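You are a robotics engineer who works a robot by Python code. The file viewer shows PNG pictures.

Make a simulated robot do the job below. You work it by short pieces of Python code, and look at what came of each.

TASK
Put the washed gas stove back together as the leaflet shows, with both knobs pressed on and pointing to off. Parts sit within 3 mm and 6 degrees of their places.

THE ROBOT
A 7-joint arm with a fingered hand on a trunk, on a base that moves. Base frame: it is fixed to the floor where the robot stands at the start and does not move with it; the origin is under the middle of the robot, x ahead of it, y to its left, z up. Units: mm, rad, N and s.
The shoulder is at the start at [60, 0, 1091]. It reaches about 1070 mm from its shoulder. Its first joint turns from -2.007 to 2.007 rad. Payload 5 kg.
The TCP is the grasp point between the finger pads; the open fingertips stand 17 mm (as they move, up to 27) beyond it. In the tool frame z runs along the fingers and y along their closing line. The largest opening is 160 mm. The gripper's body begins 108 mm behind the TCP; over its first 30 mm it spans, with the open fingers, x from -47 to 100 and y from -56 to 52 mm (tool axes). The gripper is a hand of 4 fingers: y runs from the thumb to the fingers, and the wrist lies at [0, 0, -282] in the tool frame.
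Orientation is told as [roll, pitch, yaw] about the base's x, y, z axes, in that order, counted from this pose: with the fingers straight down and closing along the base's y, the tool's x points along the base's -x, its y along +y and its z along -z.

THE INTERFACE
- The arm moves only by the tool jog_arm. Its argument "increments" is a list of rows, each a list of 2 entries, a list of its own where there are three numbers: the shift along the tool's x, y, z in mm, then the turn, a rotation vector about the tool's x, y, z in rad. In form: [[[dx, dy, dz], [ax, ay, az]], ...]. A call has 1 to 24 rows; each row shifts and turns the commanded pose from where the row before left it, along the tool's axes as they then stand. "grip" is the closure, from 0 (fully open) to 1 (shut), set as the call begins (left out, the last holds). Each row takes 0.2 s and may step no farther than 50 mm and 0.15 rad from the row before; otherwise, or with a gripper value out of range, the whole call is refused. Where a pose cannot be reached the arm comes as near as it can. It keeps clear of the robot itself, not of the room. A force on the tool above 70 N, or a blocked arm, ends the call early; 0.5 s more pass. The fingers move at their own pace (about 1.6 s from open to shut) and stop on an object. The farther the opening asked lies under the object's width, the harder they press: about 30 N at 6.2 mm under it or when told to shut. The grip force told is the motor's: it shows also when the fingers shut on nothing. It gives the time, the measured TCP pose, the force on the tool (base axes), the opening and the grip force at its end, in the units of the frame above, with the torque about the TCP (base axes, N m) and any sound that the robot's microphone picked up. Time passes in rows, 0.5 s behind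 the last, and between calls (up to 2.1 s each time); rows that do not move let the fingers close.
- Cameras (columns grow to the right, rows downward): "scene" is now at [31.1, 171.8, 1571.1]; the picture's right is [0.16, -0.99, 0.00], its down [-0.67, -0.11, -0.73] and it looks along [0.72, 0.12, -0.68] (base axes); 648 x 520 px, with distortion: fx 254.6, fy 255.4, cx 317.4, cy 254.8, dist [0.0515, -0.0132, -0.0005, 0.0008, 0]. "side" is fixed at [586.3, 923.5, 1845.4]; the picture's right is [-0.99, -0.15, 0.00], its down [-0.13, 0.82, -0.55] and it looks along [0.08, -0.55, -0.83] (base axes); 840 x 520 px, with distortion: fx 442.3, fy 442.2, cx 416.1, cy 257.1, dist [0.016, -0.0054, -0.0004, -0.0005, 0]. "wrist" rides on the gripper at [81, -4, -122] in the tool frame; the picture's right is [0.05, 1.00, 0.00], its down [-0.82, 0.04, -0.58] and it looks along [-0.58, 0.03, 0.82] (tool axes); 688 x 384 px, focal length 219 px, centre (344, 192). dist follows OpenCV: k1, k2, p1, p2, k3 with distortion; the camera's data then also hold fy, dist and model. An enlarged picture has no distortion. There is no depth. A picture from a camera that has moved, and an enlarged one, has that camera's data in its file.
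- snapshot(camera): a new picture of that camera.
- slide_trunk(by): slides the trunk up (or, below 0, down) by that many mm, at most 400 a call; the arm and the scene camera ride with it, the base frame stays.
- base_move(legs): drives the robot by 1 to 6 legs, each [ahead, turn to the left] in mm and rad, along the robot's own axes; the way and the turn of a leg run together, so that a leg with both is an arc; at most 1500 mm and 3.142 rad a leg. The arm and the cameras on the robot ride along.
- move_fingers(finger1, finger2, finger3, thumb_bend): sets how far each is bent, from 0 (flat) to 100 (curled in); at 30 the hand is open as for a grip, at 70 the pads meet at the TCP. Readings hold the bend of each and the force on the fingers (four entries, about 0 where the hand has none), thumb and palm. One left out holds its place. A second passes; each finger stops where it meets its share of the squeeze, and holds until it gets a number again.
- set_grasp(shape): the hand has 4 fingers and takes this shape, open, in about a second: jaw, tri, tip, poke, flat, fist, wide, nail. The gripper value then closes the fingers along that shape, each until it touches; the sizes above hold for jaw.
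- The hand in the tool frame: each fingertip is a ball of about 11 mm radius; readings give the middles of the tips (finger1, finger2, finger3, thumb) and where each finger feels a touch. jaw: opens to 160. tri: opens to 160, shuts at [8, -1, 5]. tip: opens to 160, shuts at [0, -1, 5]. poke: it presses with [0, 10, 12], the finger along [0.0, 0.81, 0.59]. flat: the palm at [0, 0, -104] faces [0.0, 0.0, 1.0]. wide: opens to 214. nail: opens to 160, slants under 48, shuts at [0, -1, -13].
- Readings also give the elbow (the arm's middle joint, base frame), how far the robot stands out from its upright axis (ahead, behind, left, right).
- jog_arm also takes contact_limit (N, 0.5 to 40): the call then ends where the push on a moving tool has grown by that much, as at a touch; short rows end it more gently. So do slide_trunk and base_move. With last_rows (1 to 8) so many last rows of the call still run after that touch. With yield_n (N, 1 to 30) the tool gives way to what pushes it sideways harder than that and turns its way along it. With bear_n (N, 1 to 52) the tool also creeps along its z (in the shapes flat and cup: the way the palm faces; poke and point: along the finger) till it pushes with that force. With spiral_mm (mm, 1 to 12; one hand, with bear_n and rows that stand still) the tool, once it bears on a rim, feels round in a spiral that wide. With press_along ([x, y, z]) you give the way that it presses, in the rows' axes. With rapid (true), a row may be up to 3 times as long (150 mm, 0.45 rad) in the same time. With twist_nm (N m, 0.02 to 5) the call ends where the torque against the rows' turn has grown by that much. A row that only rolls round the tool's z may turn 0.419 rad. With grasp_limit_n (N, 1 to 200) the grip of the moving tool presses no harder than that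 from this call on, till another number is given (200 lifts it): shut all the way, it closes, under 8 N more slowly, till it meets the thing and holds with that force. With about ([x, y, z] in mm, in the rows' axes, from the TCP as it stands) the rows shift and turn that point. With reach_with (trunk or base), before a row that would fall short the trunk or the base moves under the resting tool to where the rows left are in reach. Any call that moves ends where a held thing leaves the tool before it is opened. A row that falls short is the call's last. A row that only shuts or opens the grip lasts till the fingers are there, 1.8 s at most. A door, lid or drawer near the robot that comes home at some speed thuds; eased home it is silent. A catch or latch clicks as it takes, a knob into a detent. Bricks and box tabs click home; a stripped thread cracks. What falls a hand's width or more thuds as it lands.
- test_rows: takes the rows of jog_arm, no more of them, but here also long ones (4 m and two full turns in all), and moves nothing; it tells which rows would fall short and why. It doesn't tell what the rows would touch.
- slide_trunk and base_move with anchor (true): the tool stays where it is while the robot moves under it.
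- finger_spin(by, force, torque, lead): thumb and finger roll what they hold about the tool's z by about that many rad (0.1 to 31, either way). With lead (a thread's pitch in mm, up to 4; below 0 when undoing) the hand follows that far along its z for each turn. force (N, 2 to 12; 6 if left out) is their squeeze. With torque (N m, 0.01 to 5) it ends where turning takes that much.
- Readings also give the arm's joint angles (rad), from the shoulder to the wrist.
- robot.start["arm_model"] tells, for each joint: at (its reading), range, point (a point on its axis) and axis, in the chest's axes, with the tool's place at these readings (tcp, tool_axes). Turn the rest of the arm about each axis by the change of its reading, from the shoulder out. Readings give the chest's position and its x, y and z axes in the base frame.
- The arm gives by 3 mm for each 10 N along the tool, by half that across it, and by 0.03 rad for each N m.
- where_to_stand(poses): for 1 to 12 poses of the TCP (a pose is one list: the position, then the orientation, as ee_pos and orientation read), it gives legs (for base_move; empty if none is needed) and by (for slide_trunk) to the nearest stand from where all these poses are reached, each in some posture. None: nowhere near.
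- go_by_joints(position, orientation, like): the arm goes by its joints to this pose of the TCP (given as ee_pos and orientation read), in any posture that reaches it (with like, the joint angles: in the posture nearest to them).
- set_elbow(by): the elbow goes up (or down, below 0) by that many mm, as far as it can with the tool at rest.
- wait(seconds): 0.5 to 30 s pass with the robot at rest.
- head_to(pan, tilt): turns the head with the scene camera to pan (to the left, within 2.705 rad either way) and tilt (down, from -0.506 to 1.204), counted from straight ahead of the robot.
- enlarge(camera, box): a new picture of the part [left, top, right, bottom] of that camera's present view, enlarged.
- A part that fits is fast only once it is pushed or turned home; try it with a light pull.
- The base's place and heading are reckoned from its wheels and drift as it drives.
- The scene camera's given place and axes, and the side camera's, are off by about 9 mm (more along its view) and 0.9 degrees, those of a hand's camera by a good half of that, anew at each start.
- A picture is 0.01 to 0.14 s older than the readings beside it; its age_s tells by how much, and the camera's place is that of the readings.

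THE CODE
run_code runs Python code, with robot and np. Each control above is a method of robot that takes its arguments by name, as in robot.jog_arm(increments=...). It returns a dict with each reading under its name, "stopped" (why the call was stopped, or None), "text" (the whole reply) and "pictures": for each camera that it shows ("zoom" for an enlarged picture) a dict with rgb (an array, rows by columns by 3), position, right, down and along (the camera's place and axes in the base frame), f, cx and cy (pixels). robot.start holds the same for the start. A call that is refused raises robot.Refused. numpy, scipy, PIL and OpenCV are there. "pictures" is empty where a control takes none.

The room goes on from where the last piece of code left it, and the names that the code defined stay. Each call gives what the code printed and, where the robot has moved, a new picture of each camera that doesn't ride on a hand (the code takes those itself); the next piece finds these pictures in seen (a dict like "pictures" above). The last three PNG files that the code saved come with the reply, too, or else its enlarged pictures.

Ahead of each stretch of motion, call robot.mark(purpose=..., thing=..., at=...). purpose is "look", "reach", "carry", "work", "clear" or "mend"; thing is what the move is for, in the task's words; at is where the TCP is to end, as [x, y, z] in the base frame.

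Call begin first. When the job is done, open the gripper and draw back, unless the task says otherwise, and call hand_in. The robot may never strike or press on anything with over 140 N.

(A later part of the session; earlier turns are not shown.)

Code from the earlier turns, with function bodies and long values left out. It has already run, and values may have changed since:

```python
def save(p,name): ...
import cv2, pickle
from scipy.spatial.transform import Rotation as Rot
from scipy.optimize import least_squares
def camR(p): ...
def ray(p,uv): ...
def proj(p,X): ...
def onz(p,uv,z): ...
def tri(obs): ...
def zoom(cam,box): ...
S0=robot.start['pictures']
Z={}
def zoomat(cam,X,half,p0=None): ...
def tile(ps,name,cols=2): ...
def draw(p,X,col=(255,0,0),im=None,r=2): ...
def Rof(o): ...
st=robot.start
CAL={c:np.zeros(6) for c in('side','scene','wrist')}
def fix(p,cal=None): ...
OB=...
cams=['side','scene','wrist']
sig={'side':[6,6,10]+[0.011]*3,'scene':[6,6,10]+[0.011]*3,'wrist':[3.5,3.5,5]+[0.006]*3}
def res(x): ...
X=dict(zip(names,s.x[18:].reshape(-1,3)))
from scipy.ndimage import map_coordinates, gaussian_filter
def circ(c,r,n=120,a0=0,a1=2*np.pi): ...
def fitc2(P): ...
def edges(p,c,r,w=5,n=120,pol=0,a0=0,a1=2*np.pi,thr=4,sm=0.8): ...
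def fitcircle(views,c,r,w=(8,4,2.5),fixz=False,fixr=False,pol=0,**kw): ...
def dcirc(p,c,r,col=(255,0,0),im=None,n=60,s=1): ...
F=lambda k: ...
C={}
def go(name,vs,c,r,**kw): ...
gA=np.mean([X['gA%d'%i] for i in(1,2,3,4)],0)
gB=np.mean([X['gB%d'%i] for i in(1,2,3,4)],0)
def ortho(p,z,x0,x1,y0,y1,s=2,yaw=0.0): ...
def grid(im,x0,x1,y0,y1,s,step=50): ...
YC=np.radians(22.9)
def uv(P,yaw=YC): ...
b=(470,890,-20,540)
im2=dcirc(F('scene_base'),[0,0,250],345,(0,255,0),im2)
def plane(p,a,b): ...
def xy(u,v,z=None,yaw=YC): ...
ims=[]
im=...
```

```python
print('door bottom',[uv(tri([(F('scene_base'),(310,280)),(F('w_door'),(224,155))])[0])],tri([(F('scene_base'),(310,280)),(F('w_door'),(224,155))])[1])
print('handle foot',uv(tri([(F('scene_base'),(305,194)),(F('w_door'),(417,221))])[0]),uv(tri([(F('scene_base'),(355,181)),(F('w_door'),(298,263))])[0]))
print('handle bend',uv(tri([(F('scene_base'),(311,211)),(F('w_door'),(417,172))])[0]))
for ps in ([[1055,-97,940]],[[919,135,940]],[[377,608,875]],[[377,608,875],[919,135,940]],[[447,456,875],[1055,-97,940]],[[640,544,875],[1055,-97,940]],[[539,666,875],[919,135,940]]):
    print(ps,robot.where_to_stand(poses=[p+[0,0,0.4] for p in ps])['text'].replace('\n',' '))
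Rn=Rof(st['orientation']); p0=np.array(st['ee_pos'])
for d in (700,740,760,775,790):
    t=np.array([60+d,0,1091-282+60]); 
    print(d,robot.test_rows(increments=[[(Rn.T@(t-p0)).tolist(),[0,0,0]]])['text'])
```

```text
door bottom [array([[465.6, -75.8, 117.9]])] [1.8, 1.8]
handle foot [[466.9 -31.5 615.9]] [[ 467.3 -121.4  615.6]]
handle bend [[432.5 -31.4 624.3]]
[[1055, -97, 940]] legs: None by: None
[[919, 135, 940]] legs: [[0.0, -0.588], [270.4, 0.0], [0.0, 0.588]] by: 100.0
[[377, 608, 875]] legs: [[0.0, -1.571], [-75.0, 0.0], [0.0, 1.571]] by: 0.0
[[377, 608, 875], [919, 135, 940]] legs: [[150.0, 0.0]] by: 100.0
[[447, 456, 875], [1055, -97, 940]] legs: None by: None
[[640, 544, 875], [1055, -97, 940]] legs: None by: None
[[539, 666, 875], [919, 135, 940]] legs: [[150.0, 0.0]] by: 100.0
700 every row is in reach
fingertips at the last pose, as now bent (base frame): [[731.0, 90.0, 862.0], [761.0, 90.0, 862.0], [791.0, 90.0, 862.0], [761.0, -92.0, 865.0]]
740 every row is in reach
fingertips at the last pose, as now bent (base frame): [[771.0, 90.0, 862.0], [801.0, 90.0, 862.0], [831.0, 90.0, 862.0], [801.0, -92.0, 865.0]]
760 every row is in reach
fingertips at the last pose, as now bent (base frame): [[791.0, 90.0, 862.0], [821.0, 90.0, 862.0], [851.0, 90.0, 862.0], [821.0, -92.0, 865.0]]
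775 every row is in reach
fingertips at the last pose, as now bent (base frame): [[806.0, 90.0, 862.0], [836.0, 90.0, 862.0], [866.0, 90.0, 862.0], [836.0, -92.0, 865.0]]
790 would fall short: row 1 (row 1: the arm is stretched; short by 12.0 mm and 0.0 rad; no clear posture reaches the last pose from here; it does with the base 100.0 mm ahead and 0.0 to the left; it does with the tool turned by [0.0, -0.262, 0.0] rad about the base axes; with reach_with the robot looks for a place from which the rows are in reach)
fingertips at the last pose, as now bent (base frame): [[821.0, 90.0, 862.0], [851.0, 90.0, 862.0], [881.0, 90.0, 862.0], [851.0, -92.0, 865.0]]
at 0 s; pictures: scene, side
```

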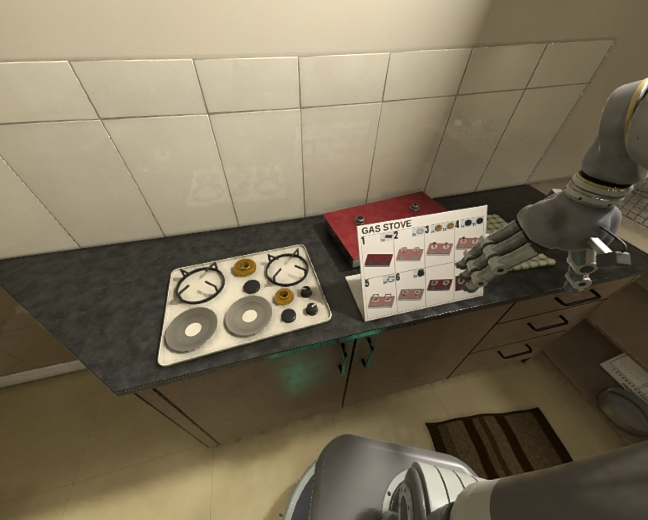

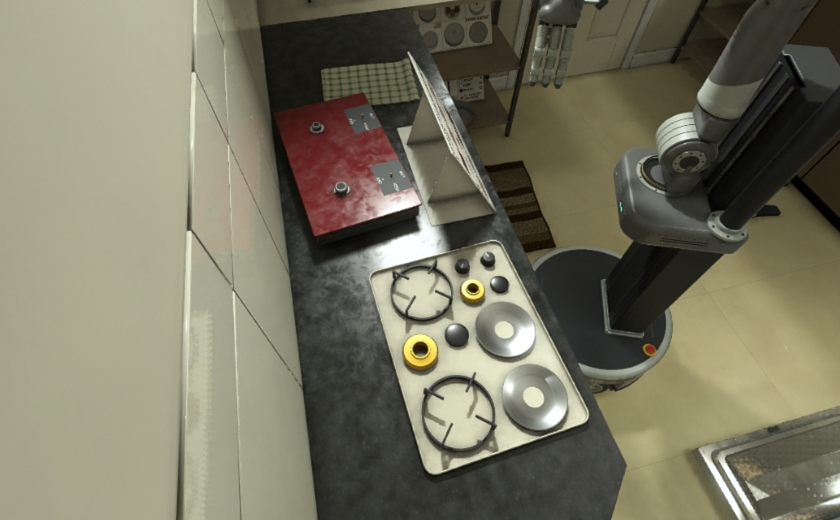

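```python
def zm(cam,box,ep=0):
    p=zoom(cam,box); p.update(cam=cam,ep=ep); return p
Z['w_base']=zm('wrist',[310,0,470,60])
o=fitcircle([F('side_base')],[0,0,290],268,w=(10,6,3),fixz=True,a0=np.radians(60),a1=np.radians(320)); print(o[:3])
for z in(200,240,280,320):
    print(z,fitc2(onz(F('side_base'),[(254,261),(290,236),(340,228),(405,243),(500,370),(488,425),(440,455),(390,463),(345,455)],z)),fitc2(onz(F('side_base'),[(245,258),(288,229),(340,221),(410,236),(515,375),(503,430),(450,468),(390,478)],z)))
im=dcirc(F('w_base'),[2,-1,250],290); im=dcirc(F('w_base'),[2,-1,250],302,(0,255,0),im)
Z['side_seatL']=zm('side',[272,145,412,232]); Z['side_seatR']=zm('side',[270,88,410,175])
Z['scene_seatL']=zm('scene',[320,180,428,267])
tile([im,Z['side_seatL'],Z['side_seatR'],Z['scene_seatL']],'a.png')
```

```text
(array([ 17.5,  22.9, 290. ]), np.float64(263.3580773913773), 0.25347481348529755)
200 (array([-11.8, -26.6]), np.float64(283.14398113647707)) (array([-15.5, -23.1]), np.float64(307.99244658077794))
240 (array([ 2.8, -3.5]), np.float64(276.26937395269067)) (array([-0.9, -0.1]), np.float64(300.5145299486896))
280 (array([17.4, 19.6]), np.float64(269.3947667689042)) (array([13.8, 22.9]), np.float64(293.0366133166011))
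320 (array([32. , 42.7]), np.float64(262.52015958511777)) (array([28.5, 45.9]), np.float64(285.55869668451277))
at 0 s; pictures: a.png
```

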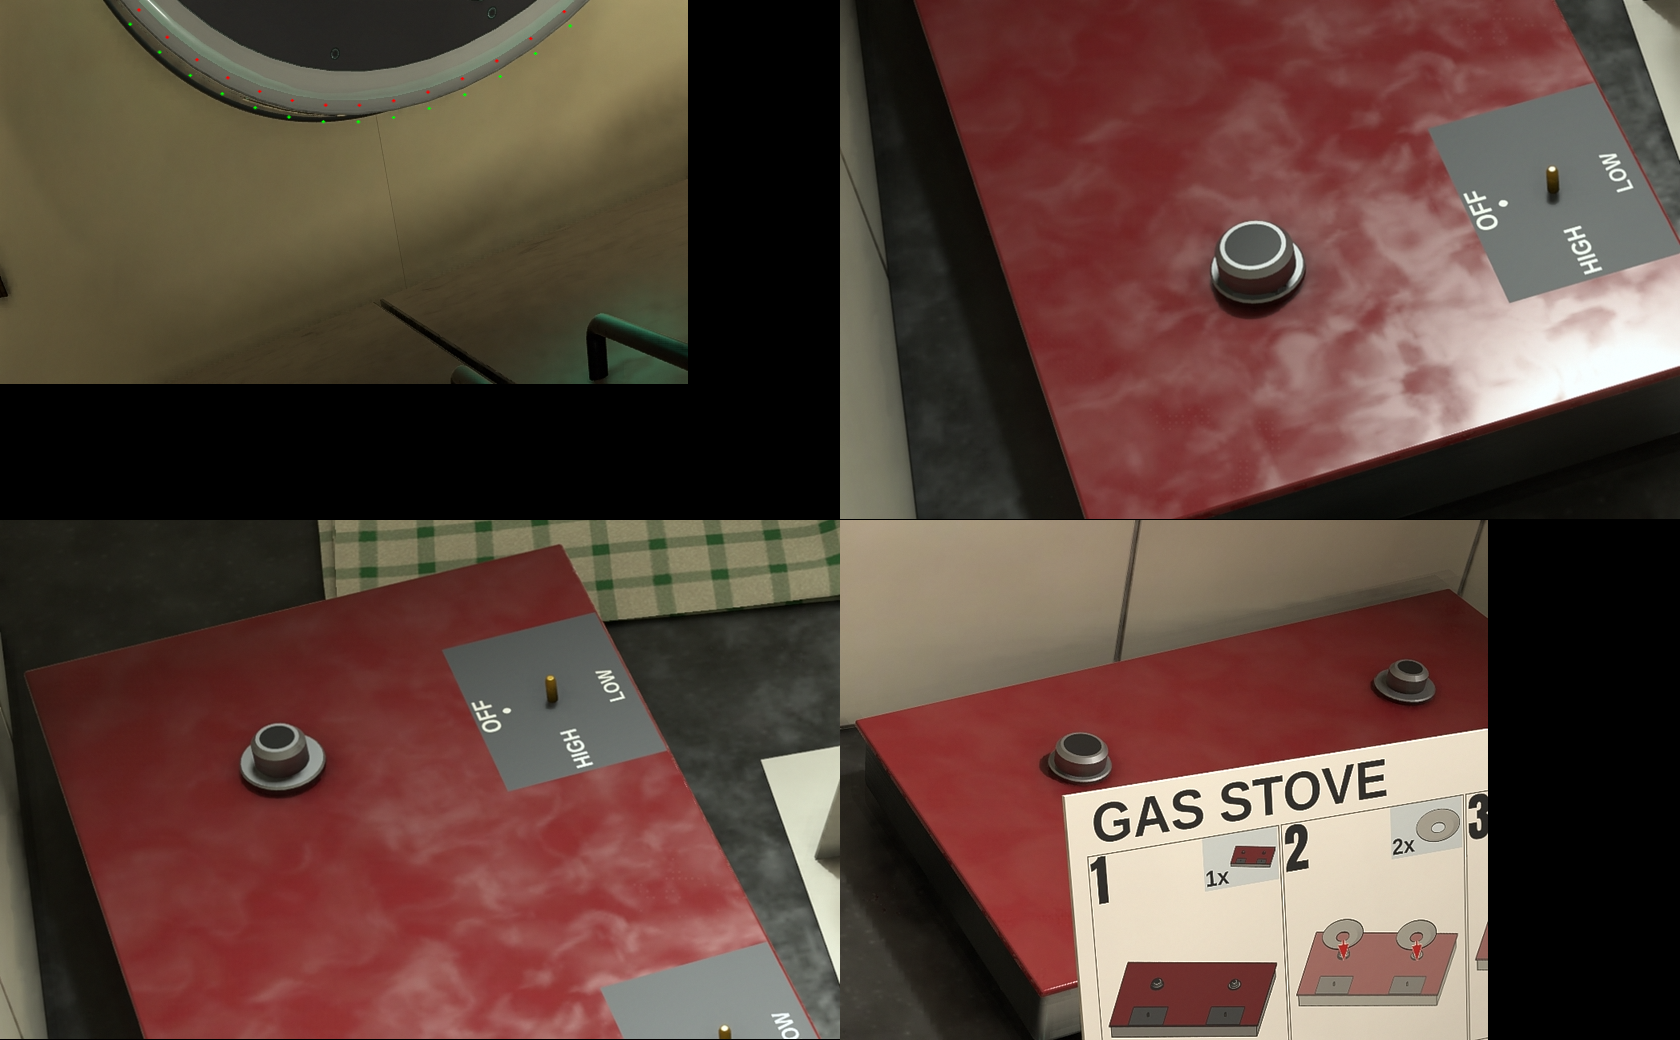

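```python
AM=robot.start['arm_model']
def fk(q):
    T=np.eye(4); pts=[]
    for i in range(7):
        a=np.array(AM['axis'][i]); a/=np.linalg.norm(a); p=np.array(AM['point'][i])
        pts.append(T[:3,:3]@p+T[:3,3])
        M=np.eye(4); M[:3,:3]=Rot.from_rotvec(a*(q[i]-AM['at'][i])).as_matrix(); M[:3,3]=p-M[:3,:3]@p
        T=T@M
    return T[:3,:3]@np.array(AM['tcp'])+T[:3,3],T[:3,:3]@np.array(AM['tool_axes']).T,np.array(pts)
def ik(P,R,q0,wq=np.array([.1,.1,3,.1,1,.1,.01]),qn=None):
    qn=np.array(q0 if qn is None else qn)
    def f(q):
        p,r,_=fk(q); return np.r_[p-P,300*Rot.from_matrix(r@R.T).as_rotvec(),wq*(q-qn)]
    s=least_squares(f,q0); return s.x,np.linalg.norm(s.fun[:6])
np.set_printoptions(precision=2)
for yaw in(-90,-45,0,45,90,135,180):
    print(yaw,*ik(np.array([760,0,-280]),Rof([0,0,np.radians(yaw)]),[0,1.0,0,1.0,0,1.0,-2.0-np.radians(yaw)]))
go('seatL_top',['side_seatL','scene_seatL'],X['seatL'],13,w=(4,3,2))
go('seatR_top',['side_seatR','scene_seatL'],X['seatR'],9,w=(4,3,2))
go('seatL_fl',['side_seatL','scene_seatL'],X['seatL']-[0,0,18],21.5,w=(4,3,2))
go('seatR_fl',['side_seatR','scene_seatL'],X['seatR']-[0,0,18],21.5,w=(4,3,2))
def crop(p,X,h=80,k=4,im=None):
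    c=proj(p,X)[0]; x0,y0=int(c[0]-h),int(c[1]-h)
    M=np.array([[k,0,-k*x0+(k-1)/2],[0,k,-k*y0+(k-1)/2]],float)
    q=dict(p); q['rgb']=cv2.warpAffine(p['rgb'],M,(2*h*k,2*h*k),flags=cv2.INTER_CUBIC)
    q['f']=p['f']*k; q['cx']=p['cx']*k+M[0,2]; q['cy']=p['cy']*k+M[1,2]
    if 'fy' in p: q['fy']=p['fy']*k
    return q
ims=[]
for v,n in[('side_seatL','seatL'),('scene_seatL','seatL'),('side_seatR','seatR'),('scene_seatL','seatR')]:
    q=crop(F(v),X[n]-[0,0,10],60,4); im=None
    for k in(n+'_top',n+'_fl'): im=dcirc(q,C[k][0],C[k][1],im=im,n=30)
    im=dcirc(q,np.r_[X[n][:2],920.3],21.5,(0,255,0),im,n=30)
    ims.append(im)
tile(ims,'a.png')
```

```text
-90 [-0.02  1.   -0.03  1.14 -0.29  1.19 -0.34] 0.001406760236432959
-45 [-0.02  1.   -0.03  1.14 -0.29  1.19 -1.13] 0.0014064904336981282
0 [-0.02  1.   -0.03  1.14 -0.29  1.19 -1.91] 0.0014062990178159423
45 [-0.02  1.   -0.03  1.14 -0.29  1.19 -2.7 ] 0.0014062979736819436
90 [-0.02  1.   -0.03  1.14 -0.29  1.19 -3.48] 0.00140648787071113
135 [-0.02  1.   -0.03  1.14 -0.29  1.19 -4.27] 0.0014067576176455354
180 [-0.02  1.   -0.03  1.14 -0.29  1.19 -5.05] 0.0014069493396421146
seatL_top [920.06 135.31 941.97] 25.8 0.2
seatR_top [1056.45  -98.8   941.76] 17.7 0.19
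seatL_fl [920.38 135.01 926.01] 43.1 0.22
seatR_fl [1056.45  -98.71  926.45] 43.9 0.25
at 0 s; pictures: a.png
```

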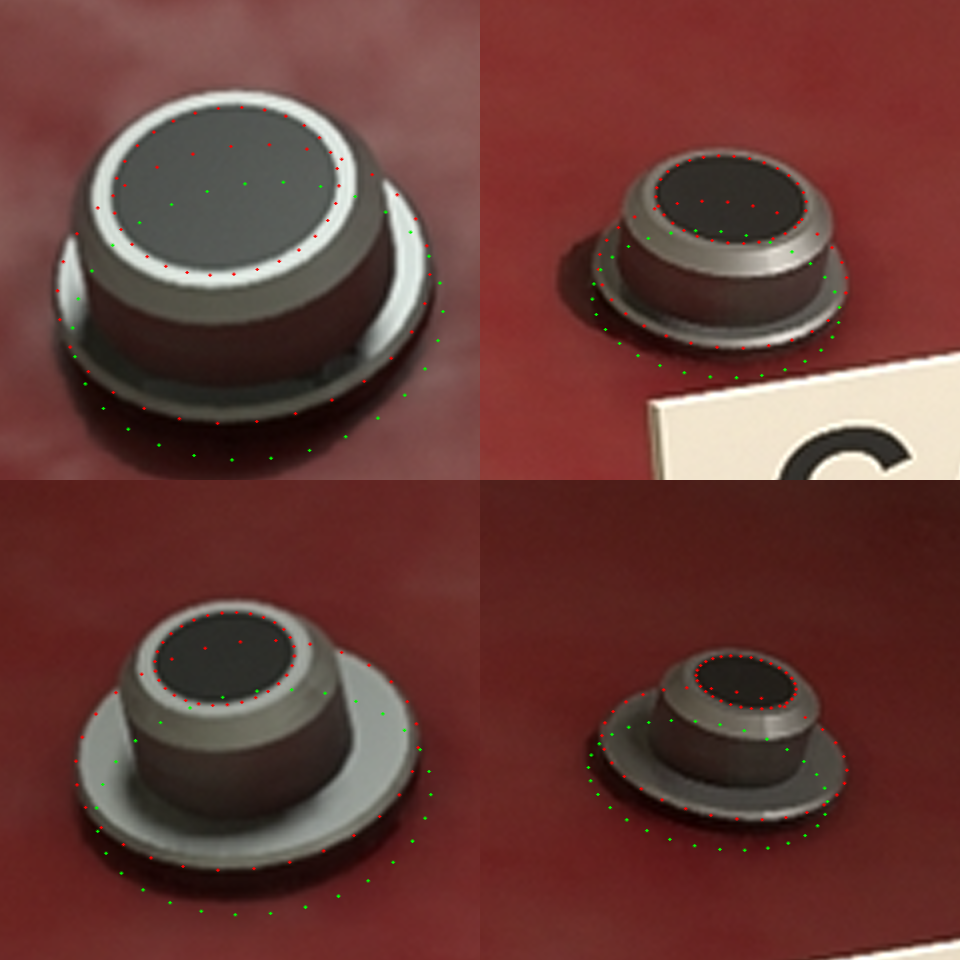

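```python
np.set_printoptions(precision=2,suppress=True)
KEYS=['clock','stopped','ee_pos','orientation','ft_force','wrist_torque','gripper_width','grip_force','bend','finger forces','fingertips','joint angles','elbow','robot x, y, heading','chest position']
def show(r,keys=KEYS):
    print({k:r[k] for k in keys if k in r})
B=xy(147,-243); d=B-np.array([0,0]); a=float(np.arctan2(d[1],d[0])); L=float(np.linalg.norm(d))
print(B,a,L)
robot.mark(purpose='reach',thing='drip pan',at=[447,456,877])
r=robot.slide_trunk(by=125); show(r)
r=robot.base_move(legs=[[0,a],[L,0],[0,float(YC-a)]]); print(r['text'])
last=r
```

```text
[ 229.97 -166.65] -0.6270732552661507 284.0035211049328
{'clock': 2.1, 'stopped': None, 'ee_pos': [419.5, -157.3, 1310.4], 'orientation': [0.0, 0.0, -0.002], 'ft_force': [0.4, -0.3, 0.2], 'wrist_torque': [-0.01, 0.0, 0.01], 'gripper_width': 160.1, 'grip_force': 0.0, 'bend': [30.0, 30.0, 30.0, 30.0], 'finger forces': [0.0, 0.0, 0.1, 0.0, 0.1, 0.0], 'fingertips': [[30.0, 90.0, 4.8], [0.3, 89.9, 6.7], [-29.7, 90.0, 7.8], [-0.2, -92.5, 3.8]], 'joint angles': [0.028, -0.113, -0.347, 1.801, -0.576, 1.742, -2.475], 'elbow': [53.7, -11.3, 1602.8], 'robot x, y, heading': [1.9, -1.3, 0.001], 'chest position': [-0.0, 0.1, 1214.1]}
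clock: 8.2
ee_pos: [680.9, -152.5, 1311.4]
orientation: [-0.001, -0.001, 0.4]
ft_force: [0.0, 0.5, -0.1]
wrist_torque: [0.02, -0.01, 0.0]
gripper_width: 160.1
grip_force: 0.1
shape: jaw
bend: [30.0, 30.0, 30.0, 30.0]
finger forces: [0.1, 0.0, 0.1, 0.0, 0.0, 0.1]
fingertips: [[30.0, 90.0, 4.8], [0.3, 89.9, 6.7], [-30.2, 90.0, 6.2], [-0.2, -92.5, 3.8]]
joint angles: [0.028, -0.115, -0.347, 1.803, -0.578, 1.742, -2.473]
elbow: [286.3, -162.3, 1602.2]
trunk travel left (down, up): [-823.0, 167.0]
robot x, y, heading: [229.6, -170.4, 0.399]
stands out: [487.0, 302.0, 345.0, 345.0]
chest position: [233.0, -171.8, 1213.2]
chest axes: [[0.921, 0.3896, 0.0], [-0.3896, 0.921, -0.0001], [-0.0001, 0.0001, 1.0]]
head pan, tilt: [0.166, 0.749]
at 8 s; pictures: scene, side
```

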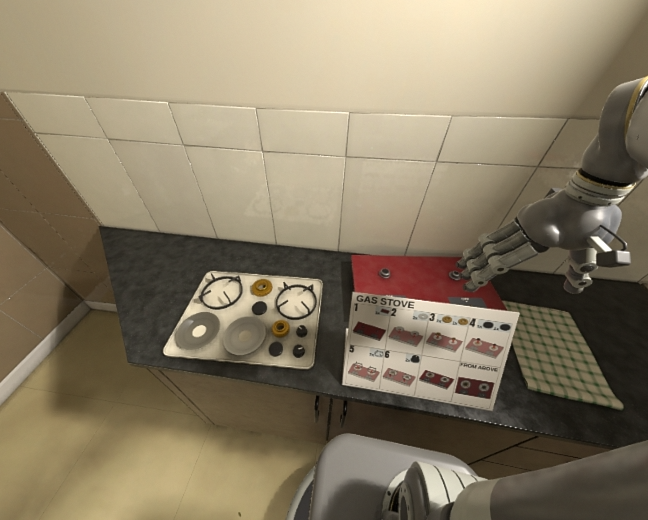

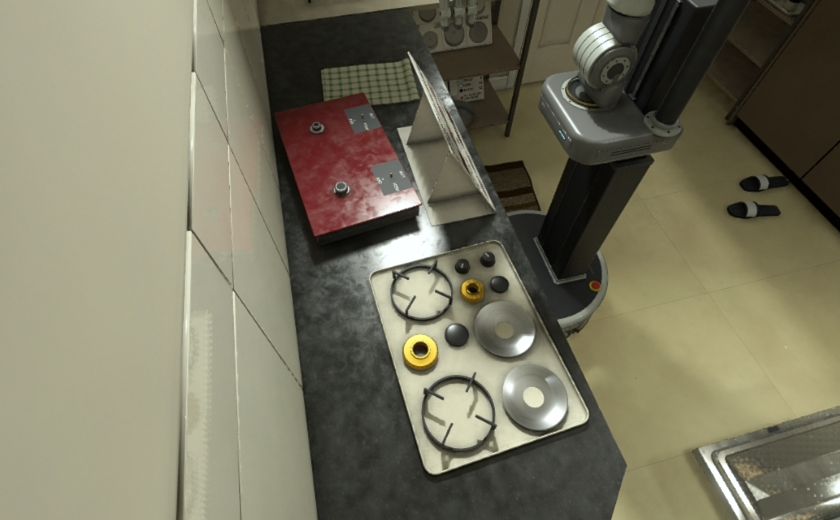

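```python
EP=1; PID=1
BASE={}
def snap(cam):
    p=robot.snapshot(camera=cam)['pictures'][cam]; p.update(cam=cam,ep=EP,pid=PID); BASE[cam]=p; return p
def zat(cam,X,k=6,wide=1):
    p0=BASE[cam]; c=proj(fix(p0),X)[0]; H,W=p0['rgb'].shape[:2]
    hw,hh=W/k/2,H/k/2
    c[0]=np.clip(c[0],hw,W-hw); c[1]=np.clip(c[1],hh,H-hh)
    p=zoom(cam,[c[0]-hw,c[1]-hh,c[0]+hw,c[1]+hh]); p.update(cam=cam,ep=EP,pid=PID); return p
for c in cams: snap(c)
for k,p in Z.items(): p.setdefault('pid',0)
Z['s1_panA']=zat('scene',C['panA_hole'][0]); Z['s1_panB']=zat('scene',C['panB_hole'][0]+[40,-60,0]); Z['s1_burn']=zat('scene',C['burnL_in'][0]+[20,-60,0])
Z['s1_stove']=zat('scene',[980,20,930],5)
Z['w1_L']=zat('wrist',[900,110,930]); Z['w1_R']=zat('wrist',[1020,-120,930])
def overlay(p,keys=None):
    im=None
    for k,v in C.items():
        if keys is None or k in keys: im=dcirc(p,v[0],v[1],im=im,n=30)
    return im
tile([overlay(F(k)) for k in('s1_panA','s1_panB','s1_burn','s1_stove')],'a.png')
tile([overlay(fix(BASE['wrist'])),overlay(F('w1_L')),overlay(F('w1_R'))],'b.png')
```

```text
at 8 s; pictures: a.png, b.png
```

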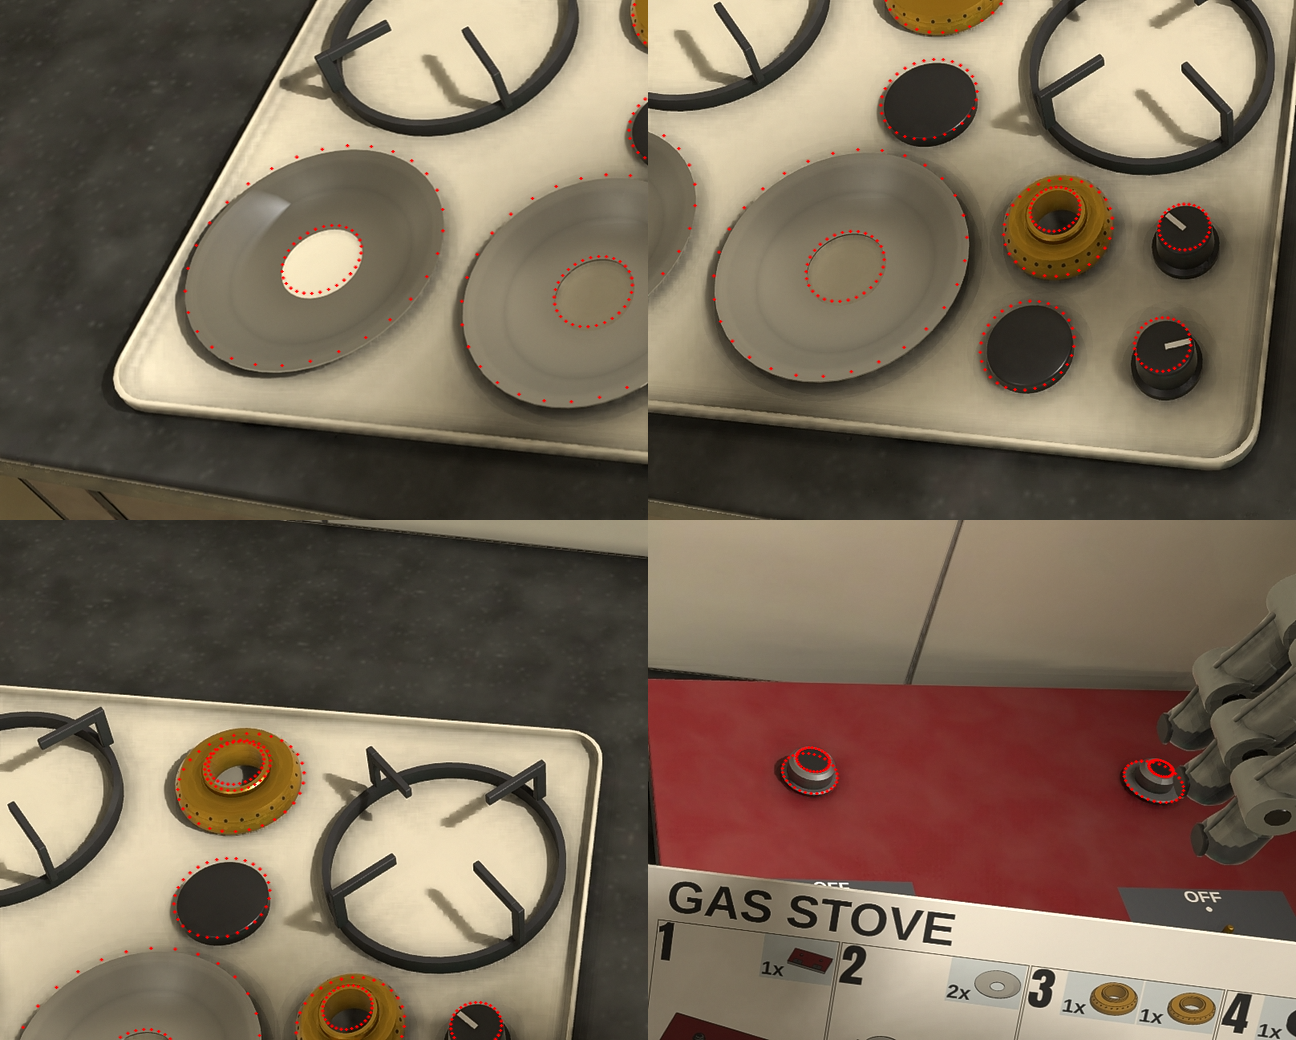

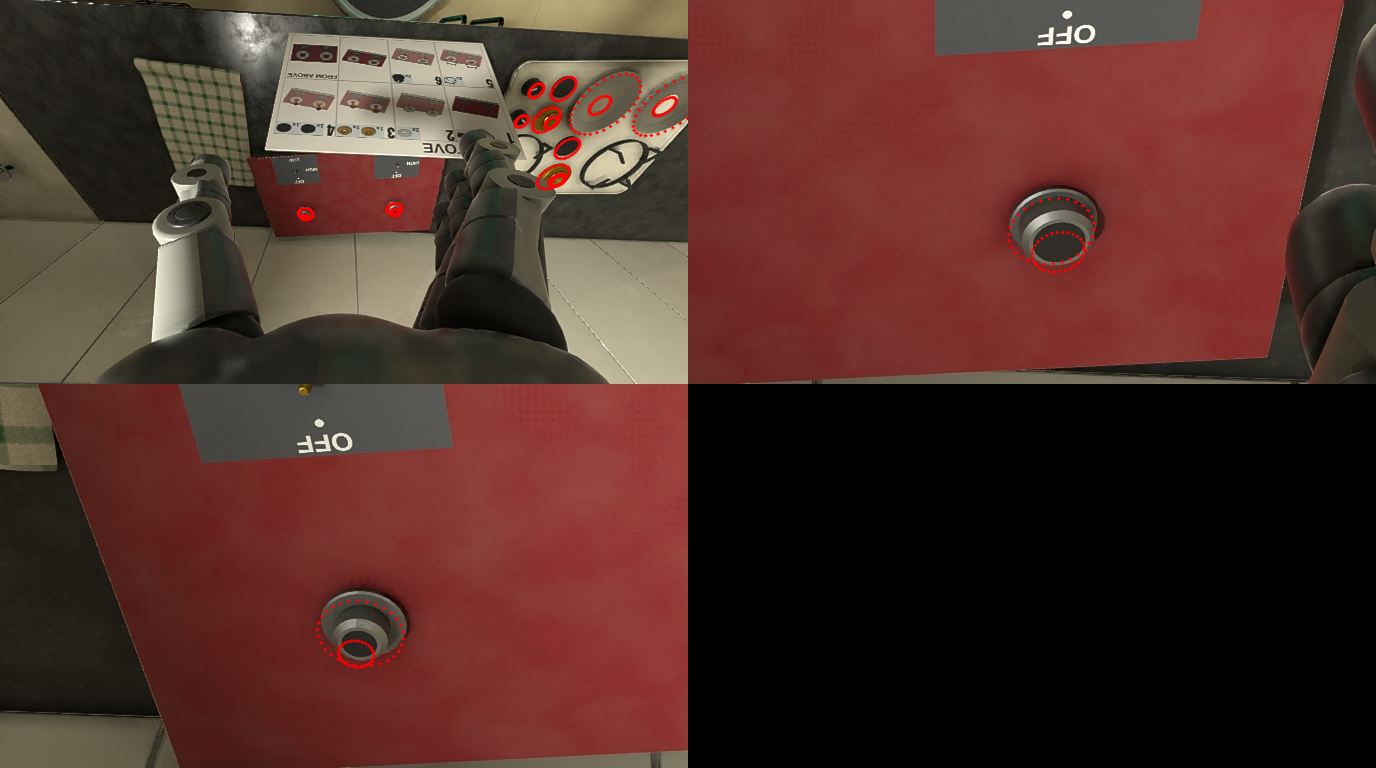

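```python
EPT={0:np.zeros(3),1:np.zeros(3)}   # earlier stands' frames -> present frame (dx,dy,dyaw)
NU={}                               # per-pose reading noise
CAL['side']=CAL['side'].copy()
def fix(p,cal=None,ept=None,nu=None):
    c=(cal or CAL)[p['cam']]
    R=camR(p); q=dict(p)
    pos=np.array(p['position'])+c[:3]@R
    R2=Rot.from_rotvec(c[3:]).as_matrix()@R
    n=(NU if nu is None else nu).get((p['cam'],p.get('pid')))
    if n is not None:
        pos=pos+n[:3]; R2=R2@Rot.from_rotvec(n[3:]).as_matrix().T
    e=(ept or EPT)[0 if p['cam']=='side' else p['ep']]
    Q=Rot.from_rotvec([0,0,e[2]]).as_matrix()
    q['position']=Q@pos+[e[0],e[1],0]; q['right'],q['down'],q['along']=R2@Q.T
    return q
X={k:np.array(v) for k,v in X.items()}
RAD={}
for k in('panA_hole','panB_hole','panA_rim','panB_rim','seatL_top','seatR_top','burnL_in','burnS_in'):
    X[k]=C[k][0].copy(); RAD[k]=C[k][1]
for k in('panA','panB','burnL','burnS','seatL','seatR'): OB.pop(k,None)
OBS=[(n,Z[a],np.array(b,float),1.0) for n in OB for a,b in OB[n]]
def cobs(n,p,guess=None,w=(5,3,2),pol=0,sg=0.4,add=True,**kw):
    q=fix(p); c=X[n].copy()
    if guess is not None: c=onz(q,guess,c[2])[0]
    c,r,e,E=fitcircle([q],c,RAD[n],w=w,fixz=True,pol=pol,**kw)
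    px=proj(q,c)[0]
    print('%-10s %-5s'%(n,p['cam']),c,'d=%.2f res %.2f n=%d'%(2*r,e,len(E[0][1])),'off',(c-X[n])[:2])
    if add: OBS.append((n,p,px,sg))
    return c,r
for n,vs in{'panA_hole':['side_panA','scene_panA'],'panA_rim':['side_panA','scene_panA'],'panB_hole':['side_panB','scene_panB','w_tray1'],'panB_rim':['side_panB','scene_panB'],
  'burnL_in':['side_burnL'],'burnS_in':['side_knob1']}.items():
    for v in vs: cobs(n,Z[v])
for n,vs in{'seatL_top':['side_seatL','scene_seatL'],'seatR_top':['side_seatR','scene_seatL']}.items():
    for v in vs: cobs(n,Z[v],pol=1,w=(2,2,1.5))
cobs('panA_hole',Z['s1_panA'],(323,263));cobs('panA_rim',Z['s1_panA'],w=(8,4,2)); cobs('panB_rim',Z['s1_panB'],w=(8,4,2))
cobs('seatL_top',Z['s1_stove'],(166,240),pol=1,w=(2,2,1.5)); cobs('seatR_top',Z['s1_stove'],(513,248),pol=1,w=(2,2,1.5))
cobs('seatL_top',Z['w1_L'],(371,242),pol=1,w=(3,2,1.5)); cobs('seatR_top',Z['w1_R'],(358,259),pol=1,w=(3,2,1.5))
Z['w1_panB']=zat('wrist',X['panB_hole']); Z['w1_knob']=zat('wrist',X['k1in']);Z['w1_st']=zat('wrist',[860,-50,920],3)
Z['s1_leaf']=zm('scene',[335,280,525,420],1); Z['s1_leaf']['pid']=1
Z['w1_leaf']=zm('wrist',[250,20,530,176],1); Z['w1_leaf']['pid']=1
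tile([overlay(F('w1_panB')),overlay(F('w1_knob')),Z['w1_st'],Z['w1_leaf']],'a.png'); tile([Z['s1_leaf']],'b.png',1)
```

```text
panA_hole  side  [376.69 607.9  858.65] d=44.83 res 0.10 n=120 off [-0.04  0.02]
panA_hole  scene [376.76 607.86 858.65] d=44.94 res 0.08 n=120 off [ 0.03 -0.02]
panA_rim   side  [376.99 607.69 869.18] d=144.39 res 0.05 n=106 off [ 0.08 -0.04]
panA_rim   scene [376.82 607.76 869.18] d=144.40 res 0.09 n=118 off [-0.09  0.03]
panB_hole  side  [447.43 456.21 858.72] d=44.79 res 0.09 n=120 off [ 0.09 -0.11]
panB_hole  scene [447.23 456.43 858.72] d=44.93 res 0.08 n=120 off [-0.11  0.11]
panB_hole  wrist [447.56 455.29 858.72] d=44.61 res 0.16 n=120 off [ 0.22 -1.03]
panB_rim   side  [447.37 456.23 869.36] d=143.79 res 0.12 n=107 off [ 0.06 -0.14]
panB_rim   scene [447.22 456.35 869.36] d=144.28 res 0.12 n=118 off [-0.09 -0.01]
burnL_in   side  [639.49 544.13 881.92] d=37.25 res 0.02 n=120 off [ 0.13 -0.12]
burnS_in   side  [533.01 364.92 881.42] d=29.13 res 0.02 n=120 off [ 0.15 -0.14]
seatL_top  side  [920.42 134.83 941.97] d=25.83 res 0.02 n=120 off [ 0.36 -0.48]
seatL_top  scene [919.94 135.45 941.97] d=25.77 res 0.04 n=112 off [-0.12  0.14]
seatR_top  side  [1056.59  -99.01  941.76] d=17.66 res 0.04 n=120 off [ 0.13 -0.21]
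seatR_top  scene [1056.25  -98.56  941.76] d=17.72 res 0.09 n=118 off [-0.21  0.24]
panA_hole  scene [374.82 605.28 858.65] d=45.17 res 0.08 n=120 off [-1.91 -2.6 ]
panA_rim   scene [374.77 605.15 869.18] d=144.48 res 0.14 n=112 off [-2.14 -2.58]
panB_rim   scene [445.81 453.57 869.36] d=144.59 res 0.12 n=114 off [-1.5 -2.8]
seatL_top  scene [918.87 134.94 941.97] d=25.77 res 0.05 n=118 off [-1.19 -0.37]
seatR_top  scene [1055.57  -98.14  941.76] d=17.69 res 0.05 n=120 off [-0.88  0.66]
seatL_top  wrist [914.57 132.15 941.97] d=25.56 res 0.03 n=120 off [-5.49 -3.16]
seatR_top  wrist [1049.4   -99.67  941.76] d=17.57 res 0.03 n=120 off [-7.06 -0.87]
at 8 s; pictures: a.png, b.png
```

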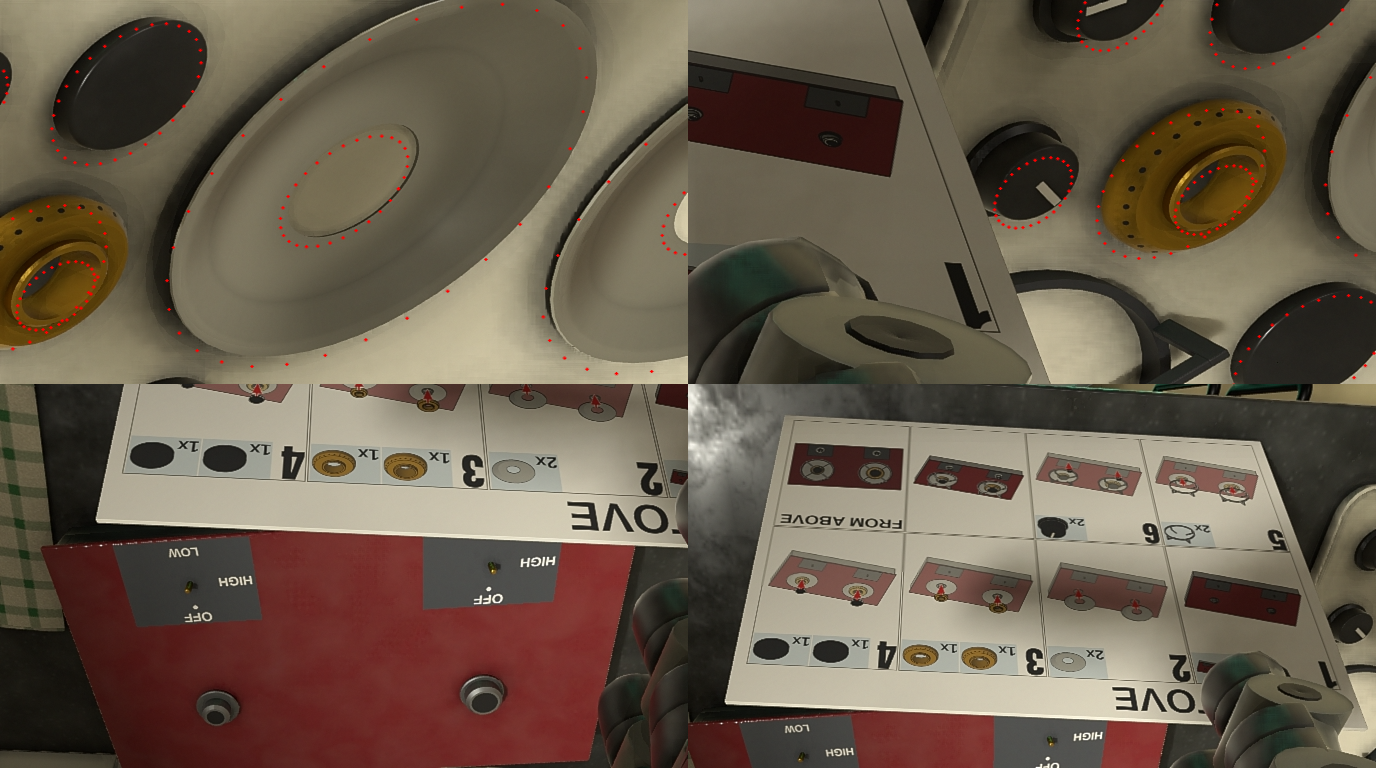

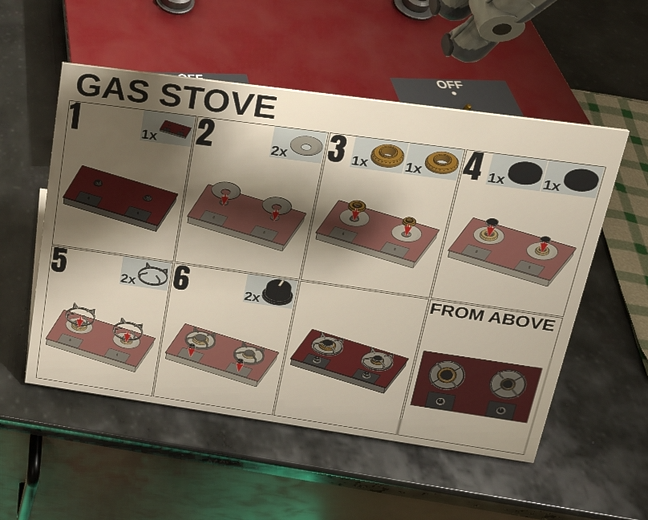

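```python
def blob(p,px,r=7,pol=1):
    g=p['rgb'].astype(float).mean(2)*pol; x,y=px
    for _ in range(3):
        x0,y0=int(round(x)),int(round(y)); w=g[y0-r:y0+r+1,x0-r:x0+r+1]
        lo=np.median(np.r_[w[0],w[-1],w[:,0],w[:,-1]]); m=np.clip(w-lo-0.3*(w.max()-lo),0,None)
        yy,xx=np.mgrid[-r:r+1,-r:r+1]; x,y=x0+(m*xx).sum()/m.sum(),y0+(m*yy).sum()/m.sum()
    return np.array([x,y])
def pobs(n,p,px,sg=1.0): OBS.append((n,p,np.array(px,float),sg))
for n,L in{'dotL':[('side_seatL',(663,203),7),('w1_L',(379,15),7),('w1_st',(489,205),4)],'dotR':[('side_seatR',(507,191),7),('w1_R',(319,39),7),('s1_stove',(561,389),4),('w1_st',(195,223),4)]}.items():
    for v,px,r_ in L: pobs(n,Z[v],blob(Z[v],px,r_),0.4)
    X[n]=onz(F(L[0][0]),L[0][1],920.5)[0]
cobs('panB_rim',Z['w1_panB'],proj(F('w1_panB'),X['panB_rim'])[0]+[5,-11],w=(8,4,2),sg=0.7)
pobs('k1in',Z['w1_knob'],(352,185)); pobs('k1in',Z['s1_panB'],(535,228));pobs('k2in',Z['s1_panB'],(517,346.5));pobs('k2out',Z['s1_panB'],(542,342))
pobs('lTL',Z['s1_leaf'],(63,62));pobs('lTR',Z['s1_leaf'],(628,129));pobs('lBR',Z['s1_leaf'],(532,461));pobs('lBL',Z['s1_leaf'],(25,383))
pobs('lTR',Z['w1_leaf'],(37,316));pobs('lBR',Z['w1_leaf'],(97,31));pobs('lBL',Z['w1_leaf'],(572,57));pobs('lTL',Z['w1_leaf'],(680,341))
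LEVEL=[['gA1','gA2','gA3','gA4','gB1','gB2','gB3','gB4'],['panA_hole','panB_hole'],['panA_rim','panB_rim'],['seatL_top','seatR_top'],['cBR','cFL','dotL','dotR'],['lTL','lTR'],['lBL','lBR'],['k1in','k2in','k2out']]
EXTRA=[]
CUR=1
def BA(verbose=True):
    global CAL,EPT,NU
    names=sorted({o[0] for o in OBS}); eps=[e for e in EPT if e!=CUR]
    nus=sorted({(o[1]['cam'],o[1]['pid']) for o in OBS if o[1]['cam']!='side'})
    views={id(o[1]):o[1] for o in OBS}
    grp={k:[o for o in OBS if id(o[1])==k] for k in views}
    pre={k:(np.array([names.index(o[0]) for o in g]),np.array([o[2] for o in g]),np.array([o[3] for o in g])) for k,g in grp.items()}
    def unpack(x):
        cal={c:x[6*i:6*i+6] for i,c in enumerate(cams)}; k=18
        ept={e:x[k+3*i:k+3*i+3] for i,e in enumerate(eps)}; ept[CUR]=np.zeros(3); k+=3*len(eps)
        nu={n:x[k+6*i:k+6*i+6] for i,n in enumerate(nus)}; k+=6*len(nus)
        return cal,ept,nu,x[k:].reshape(-1,3)
    def f(x):
        cal,ept,nu,P=unpack(x); r=[]
        for k,p in views.items():
            i,px,sg=pre[k]; r.append(((proj(fix(p,cal,ept,nu),P[i])-px)/sg[:,None]).ravel())
        for c in cams: r.append(cal[c]/sig[c])
        for e in eps: r.append(ept[e]/[6,6,0.008])
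        for n in nus: r.append(nu[n]/([0.4]*3+[0.001]*3))
        for L in LEVEL:
            z=np.array([P[names.index(n),2] for n in L if n in names]); r.append((z-z.mean())/0.3)
        for fn in EXTRA: r.append(np.atleast_1d(fn(dict(zip(names,P)),cal)))
        return np.concatenate(r)
    x0=np.concatenate([CAL[c] for c in cams]+[EPT[e] for e in eps]+[NU.get(n,np.zeros(6)) for n in nus]+[X[n] for n in names])
    sc=np.r_[np.tile([1,1,1,.001,.001,.001],3),np.tile([1,1,.001],len(eps)),np.tile([1,1,1,.001,.001,.001],len(nus)),np.ones(3*len(names))]
    s=least_squares(f,x0,loss='soft_l1',f_scale=2,x_scale=sc,max_nfev=25)
    CAL,EPT,NU,P=unpack(s.x)
    cov=np.linalg.inv(s.jac.T@s.jac); sd=np.sqrt(np.diag(cov))[-3*len(names):].reshape(-1,3)
    for n,p in zip(names,P): X[n]=p.copy()
    for c in cams: print(c,CAL[c][:3],np.degrees(CAL[c][3:]))
    print({e:(EPT[e][:2],np.degrees(EPT[e][2]).round(2)) for e in eps},'cost',round(s.cost,1),len(s.fun))
    for n,s_ in zip(names,sd):
        if verbose is True or n in verbose: print('%-10s'%n,X[n],'sd',s_,[round(float(np.linalg.norm(proj(fix(o[1]),X[n])[0]-o[2])),1) for o in OBS if o[0]==n])
BA()
sh=np.array(last['chest position'])+60*np.array(last['chest axes'][0])
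for n in('seatR_top','burnL_in','panA_rim','seatL_top'): print(n,np.linalg.norm((X[n]-sh)[:2]))
```

```text
panB_rim   wrist [442.93 453.52 869.36] d=145.49 res 0.22 n=96 off [-4.38 -2.85]
side [-5.05 -0.28  3.29] [ 0.1  -0.22  0.01]
scene [3.99 3.71 7.68] [ 1.01 -0.17 -0.16]
wrist [ 1.41  0.24 -4.6 ] [ 0.21 -0.16  0.22]
{0: (array([ 0.77, -4.67]), np.float64(0.23))} cost 31.0 234
burnL_in   [633.7  554.85 924.53] sd [ 1696077.18 13748496.31 34639459.79] [0.0]
burnS_in   [513.34 196.49 603.99] sd [ 1956149.53 18775827.67 32152763.53] [0.0]
cBR        [1207.68 -149.95  924.21] sd [5.09 4.5  4.66] [1.3, 0.8]
cFL        [690.47 144.51 924.18] sd [3.82 3.43 4.65] [1.4, 2.7]
dotL       [813.4   72.17 924.49] sd [3.8  3.47 4.62] [0.2, 0.3, 0.2]
dotR       [ 949.54 -159.93  924.36] sd [4.18 3.86 4.65] [0.1, 0.2, 0.1, 0.2]
gA1        [570.23 646.93 904.01] sd [4.34 4.29 4.68] [0.2, 0.3]
gA2        [523.71 624.97 904.13] sd [4.3  4.21 4.67] [0.3, 0.6]
gA3        [500.31 670.71 904.13] sd [4.4  4.36 4.67] [0.3, 0.5]
gA4        [547.13 693.53 903.91] sd [4.44 4.43 4.68] [0.6, 1.1]
gB1        [690.54 369.46 904.18] sd [3.91 3.67 4.68] [0.6, 1.4]
gB2        [643.72 346.7  904.02] sd [3.84 3.61 4.67] [1.1, 1.2]
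gB3        [620.66 392.78 904.06] sd [3.89 3.67 4.67] [0.3, 0.4]
gB4        [667.29 415.92 904.  ] sd [3.95 3.74 4.68] [0.5, 0.9]
k1in       [561.99 291.2  883.03] sd [3.78 3.45 4.68] [0.3, 1.3, 1.1, 1.4, 1.0]
k2in       [497.53 258.79 883.05] sd [3.76 3.39 4.68] [0.2, 0.3, 0.3, 0.7]
k2out      [506.89 248.95 883.06] sd [3.75 3.38 4.68] [0.4, 0.4, 1.1, 0.8]
lBL        [483.96  88.53 862.37] sd [3.71 3.28 4.73] [0.8, 0.3, 0.9, 1.0, 0.2]
lBR        [ 651.57 -294.68  862.32] sd [4.01 3.75 4.74] [1.9, 0.5, 1.0, 0.3]
lTL        [ 621.23  147.79 1121.13] sd [3.52 3.22 4.16] [0.8, 0.5, 1.4, 1.7]
lTR        [ 788.9  -235.09 1121.15] sd [3.88 3.61 4.17] [0.5, 0.9, 1.2, 0.3]
lfoot      [660.3  165.06 860.13] sd [3.87 3.47 4.97] [0.3, 0.3]
panA_hole  [374.06 600.9  860.92] sd [4.39 4.18 4.75] [0.2, 0.2, 0.2]
panA_rim   [374.23 600.78 871.35] sd [4.38 4.17 4.72] [0.2, 0.2, 0.2]
panB_hole  [444.77 450.29 861.  ] sd [4.05 3.76 4.74] [0.2, 0.3, 0.1]
panB_rim   [444.82 450.23 871.49] sd [4.04 3.74 4.72] [0.1, 0.3, 0.3, 0.3]
seatL_top  [916.46 132.82 943.29] sd [3.97 3.67 4.61] [0.2, 0.3, 0.2, 0.2]
seatR_top  [1052.55  -99.27  943.25] sd [4.35 4.01 4.63] [0.0, 0.2, 0.1, 0.2]
seatR_top 765.8711478873807
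burnL_in 783.5335720184613
panA_rim 754.1223956596697
seatL_top 688.2845910046362
at 8 s; pictures: none, as the robot has not moved
```

```python
X['burnL_in']=onz(F('side_burnL'),[o[2] for o in OBS if o[0]=='burnL_in'][0],884)[0]
X['burnS_in']=onz(F('side_knob1'),[o[2] for o in OBS if o[0]=='burnS_in'][0],884)[0]
EXTRA.append(lambda P,cal:[(P['burnL_in'][2]-P['panB_hole'][2]-23)/0.5,(P['burnS_in'][2]-P['panB_hole'][2]-23)/0.5])
def remeasure():
    z0=X['panB_hole'][2]-0.8
    M={}
    M['capL']=fitcircle([F('side_burnL')],np.r_[X['burnL_in'][:2]+[-80,-54],z0+5],29.5,fixz=True)[:2]
    M['capS']=fitcircle([F('side_knob1')],np.r_[X['burnS_in'][:2]+[-68,-31.5],z0+5],25.5,fixz=True)[:2]
    M['knob1']=fitcircle([F('side_knob1'),F('scene_knob1')],X['k1in']+[-0.4,-0.6,0],15,w=(4,3,2))[:2]
    M['knob2']=fitcircle([F('side_knob1'),F('scene_knob1')],X['k2in']+[-0.8,0.5,0],15,w=(4,3,2))[:2]
    O={'panA':(X['panA_rim'][:2],72.2),'panB':(X['panB_rim'][:2],72.2),'burnL':(X['burnL_in'][:2],42.5),'burnS':(X['burnS_in'][:2],32),
       'capL':(M['capL'][0][:2],29.5),'capS':(M['capS'][0][:2],25),'knob1':(M['knob1'][0][:2],19),'knob2':(M['knob2'][0][:2],19),
       'grA':(np.mean([X['gA%d'%i][:2] for i in(1,2,3,4)],0),79.5),'grB':(np.mean([X['gB%d'%i][:2] for i in(1,2,3,4)],0),79.5)}
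    return O,z0,M
O,ZT,M=remeasure(); print(ZT,M)
for k,v in O.items(): print(k,v[0],uv(v[0])[0])
b=(470,890,-30,530)
im=ortho(F('side_tray'),ZT+10,*b,2,YC)
for k,(c,r_) in O.items():
    u,v=uv(c)[0]; cv2.circle(im,(int((b[3]-v)*2),int((b[1]-u)*2)),int(2*r_),(0,255,0),1)
tile([grid(im,*b,2)],'a.png',1)
```

```text
860.1989128873378 {'capL': (array([556.94, 483.44, 865.2 ]), np.float64(30.438121611039872)), 'capS': (array([463.07, 327.8 , 865.2 ]), np.float64(25.86245959750542)), 'knob1': (array([561.76, 290.07, 882.26]), np.float64(14.841551006428578)), 'knob2': (array([496.99, 259.06, 882.41]), np.float64(15.313263419032245))}
panA [374.23 600.78] [578.51 407.81]
panB [444.82 450.23] [584.96 241.66]
burnL [635.69 538.74] [795.22 248.92]
burnS [530.37 360.  ] [628.66 125.25]
capL [556.94 483.44] [701.16 228.62]
capS [463.07 327.8 ] [554.13 121.77]
knob1 [561.76 290.07] [630.36  48.62]
knob2 [496.99 259.06] [558.63  45.25]
grA [535.34 659.04] [749.6  398.78]
grB [655.55 381.22] [752.22  96.08]
at 8 s; pictures: a.png
```

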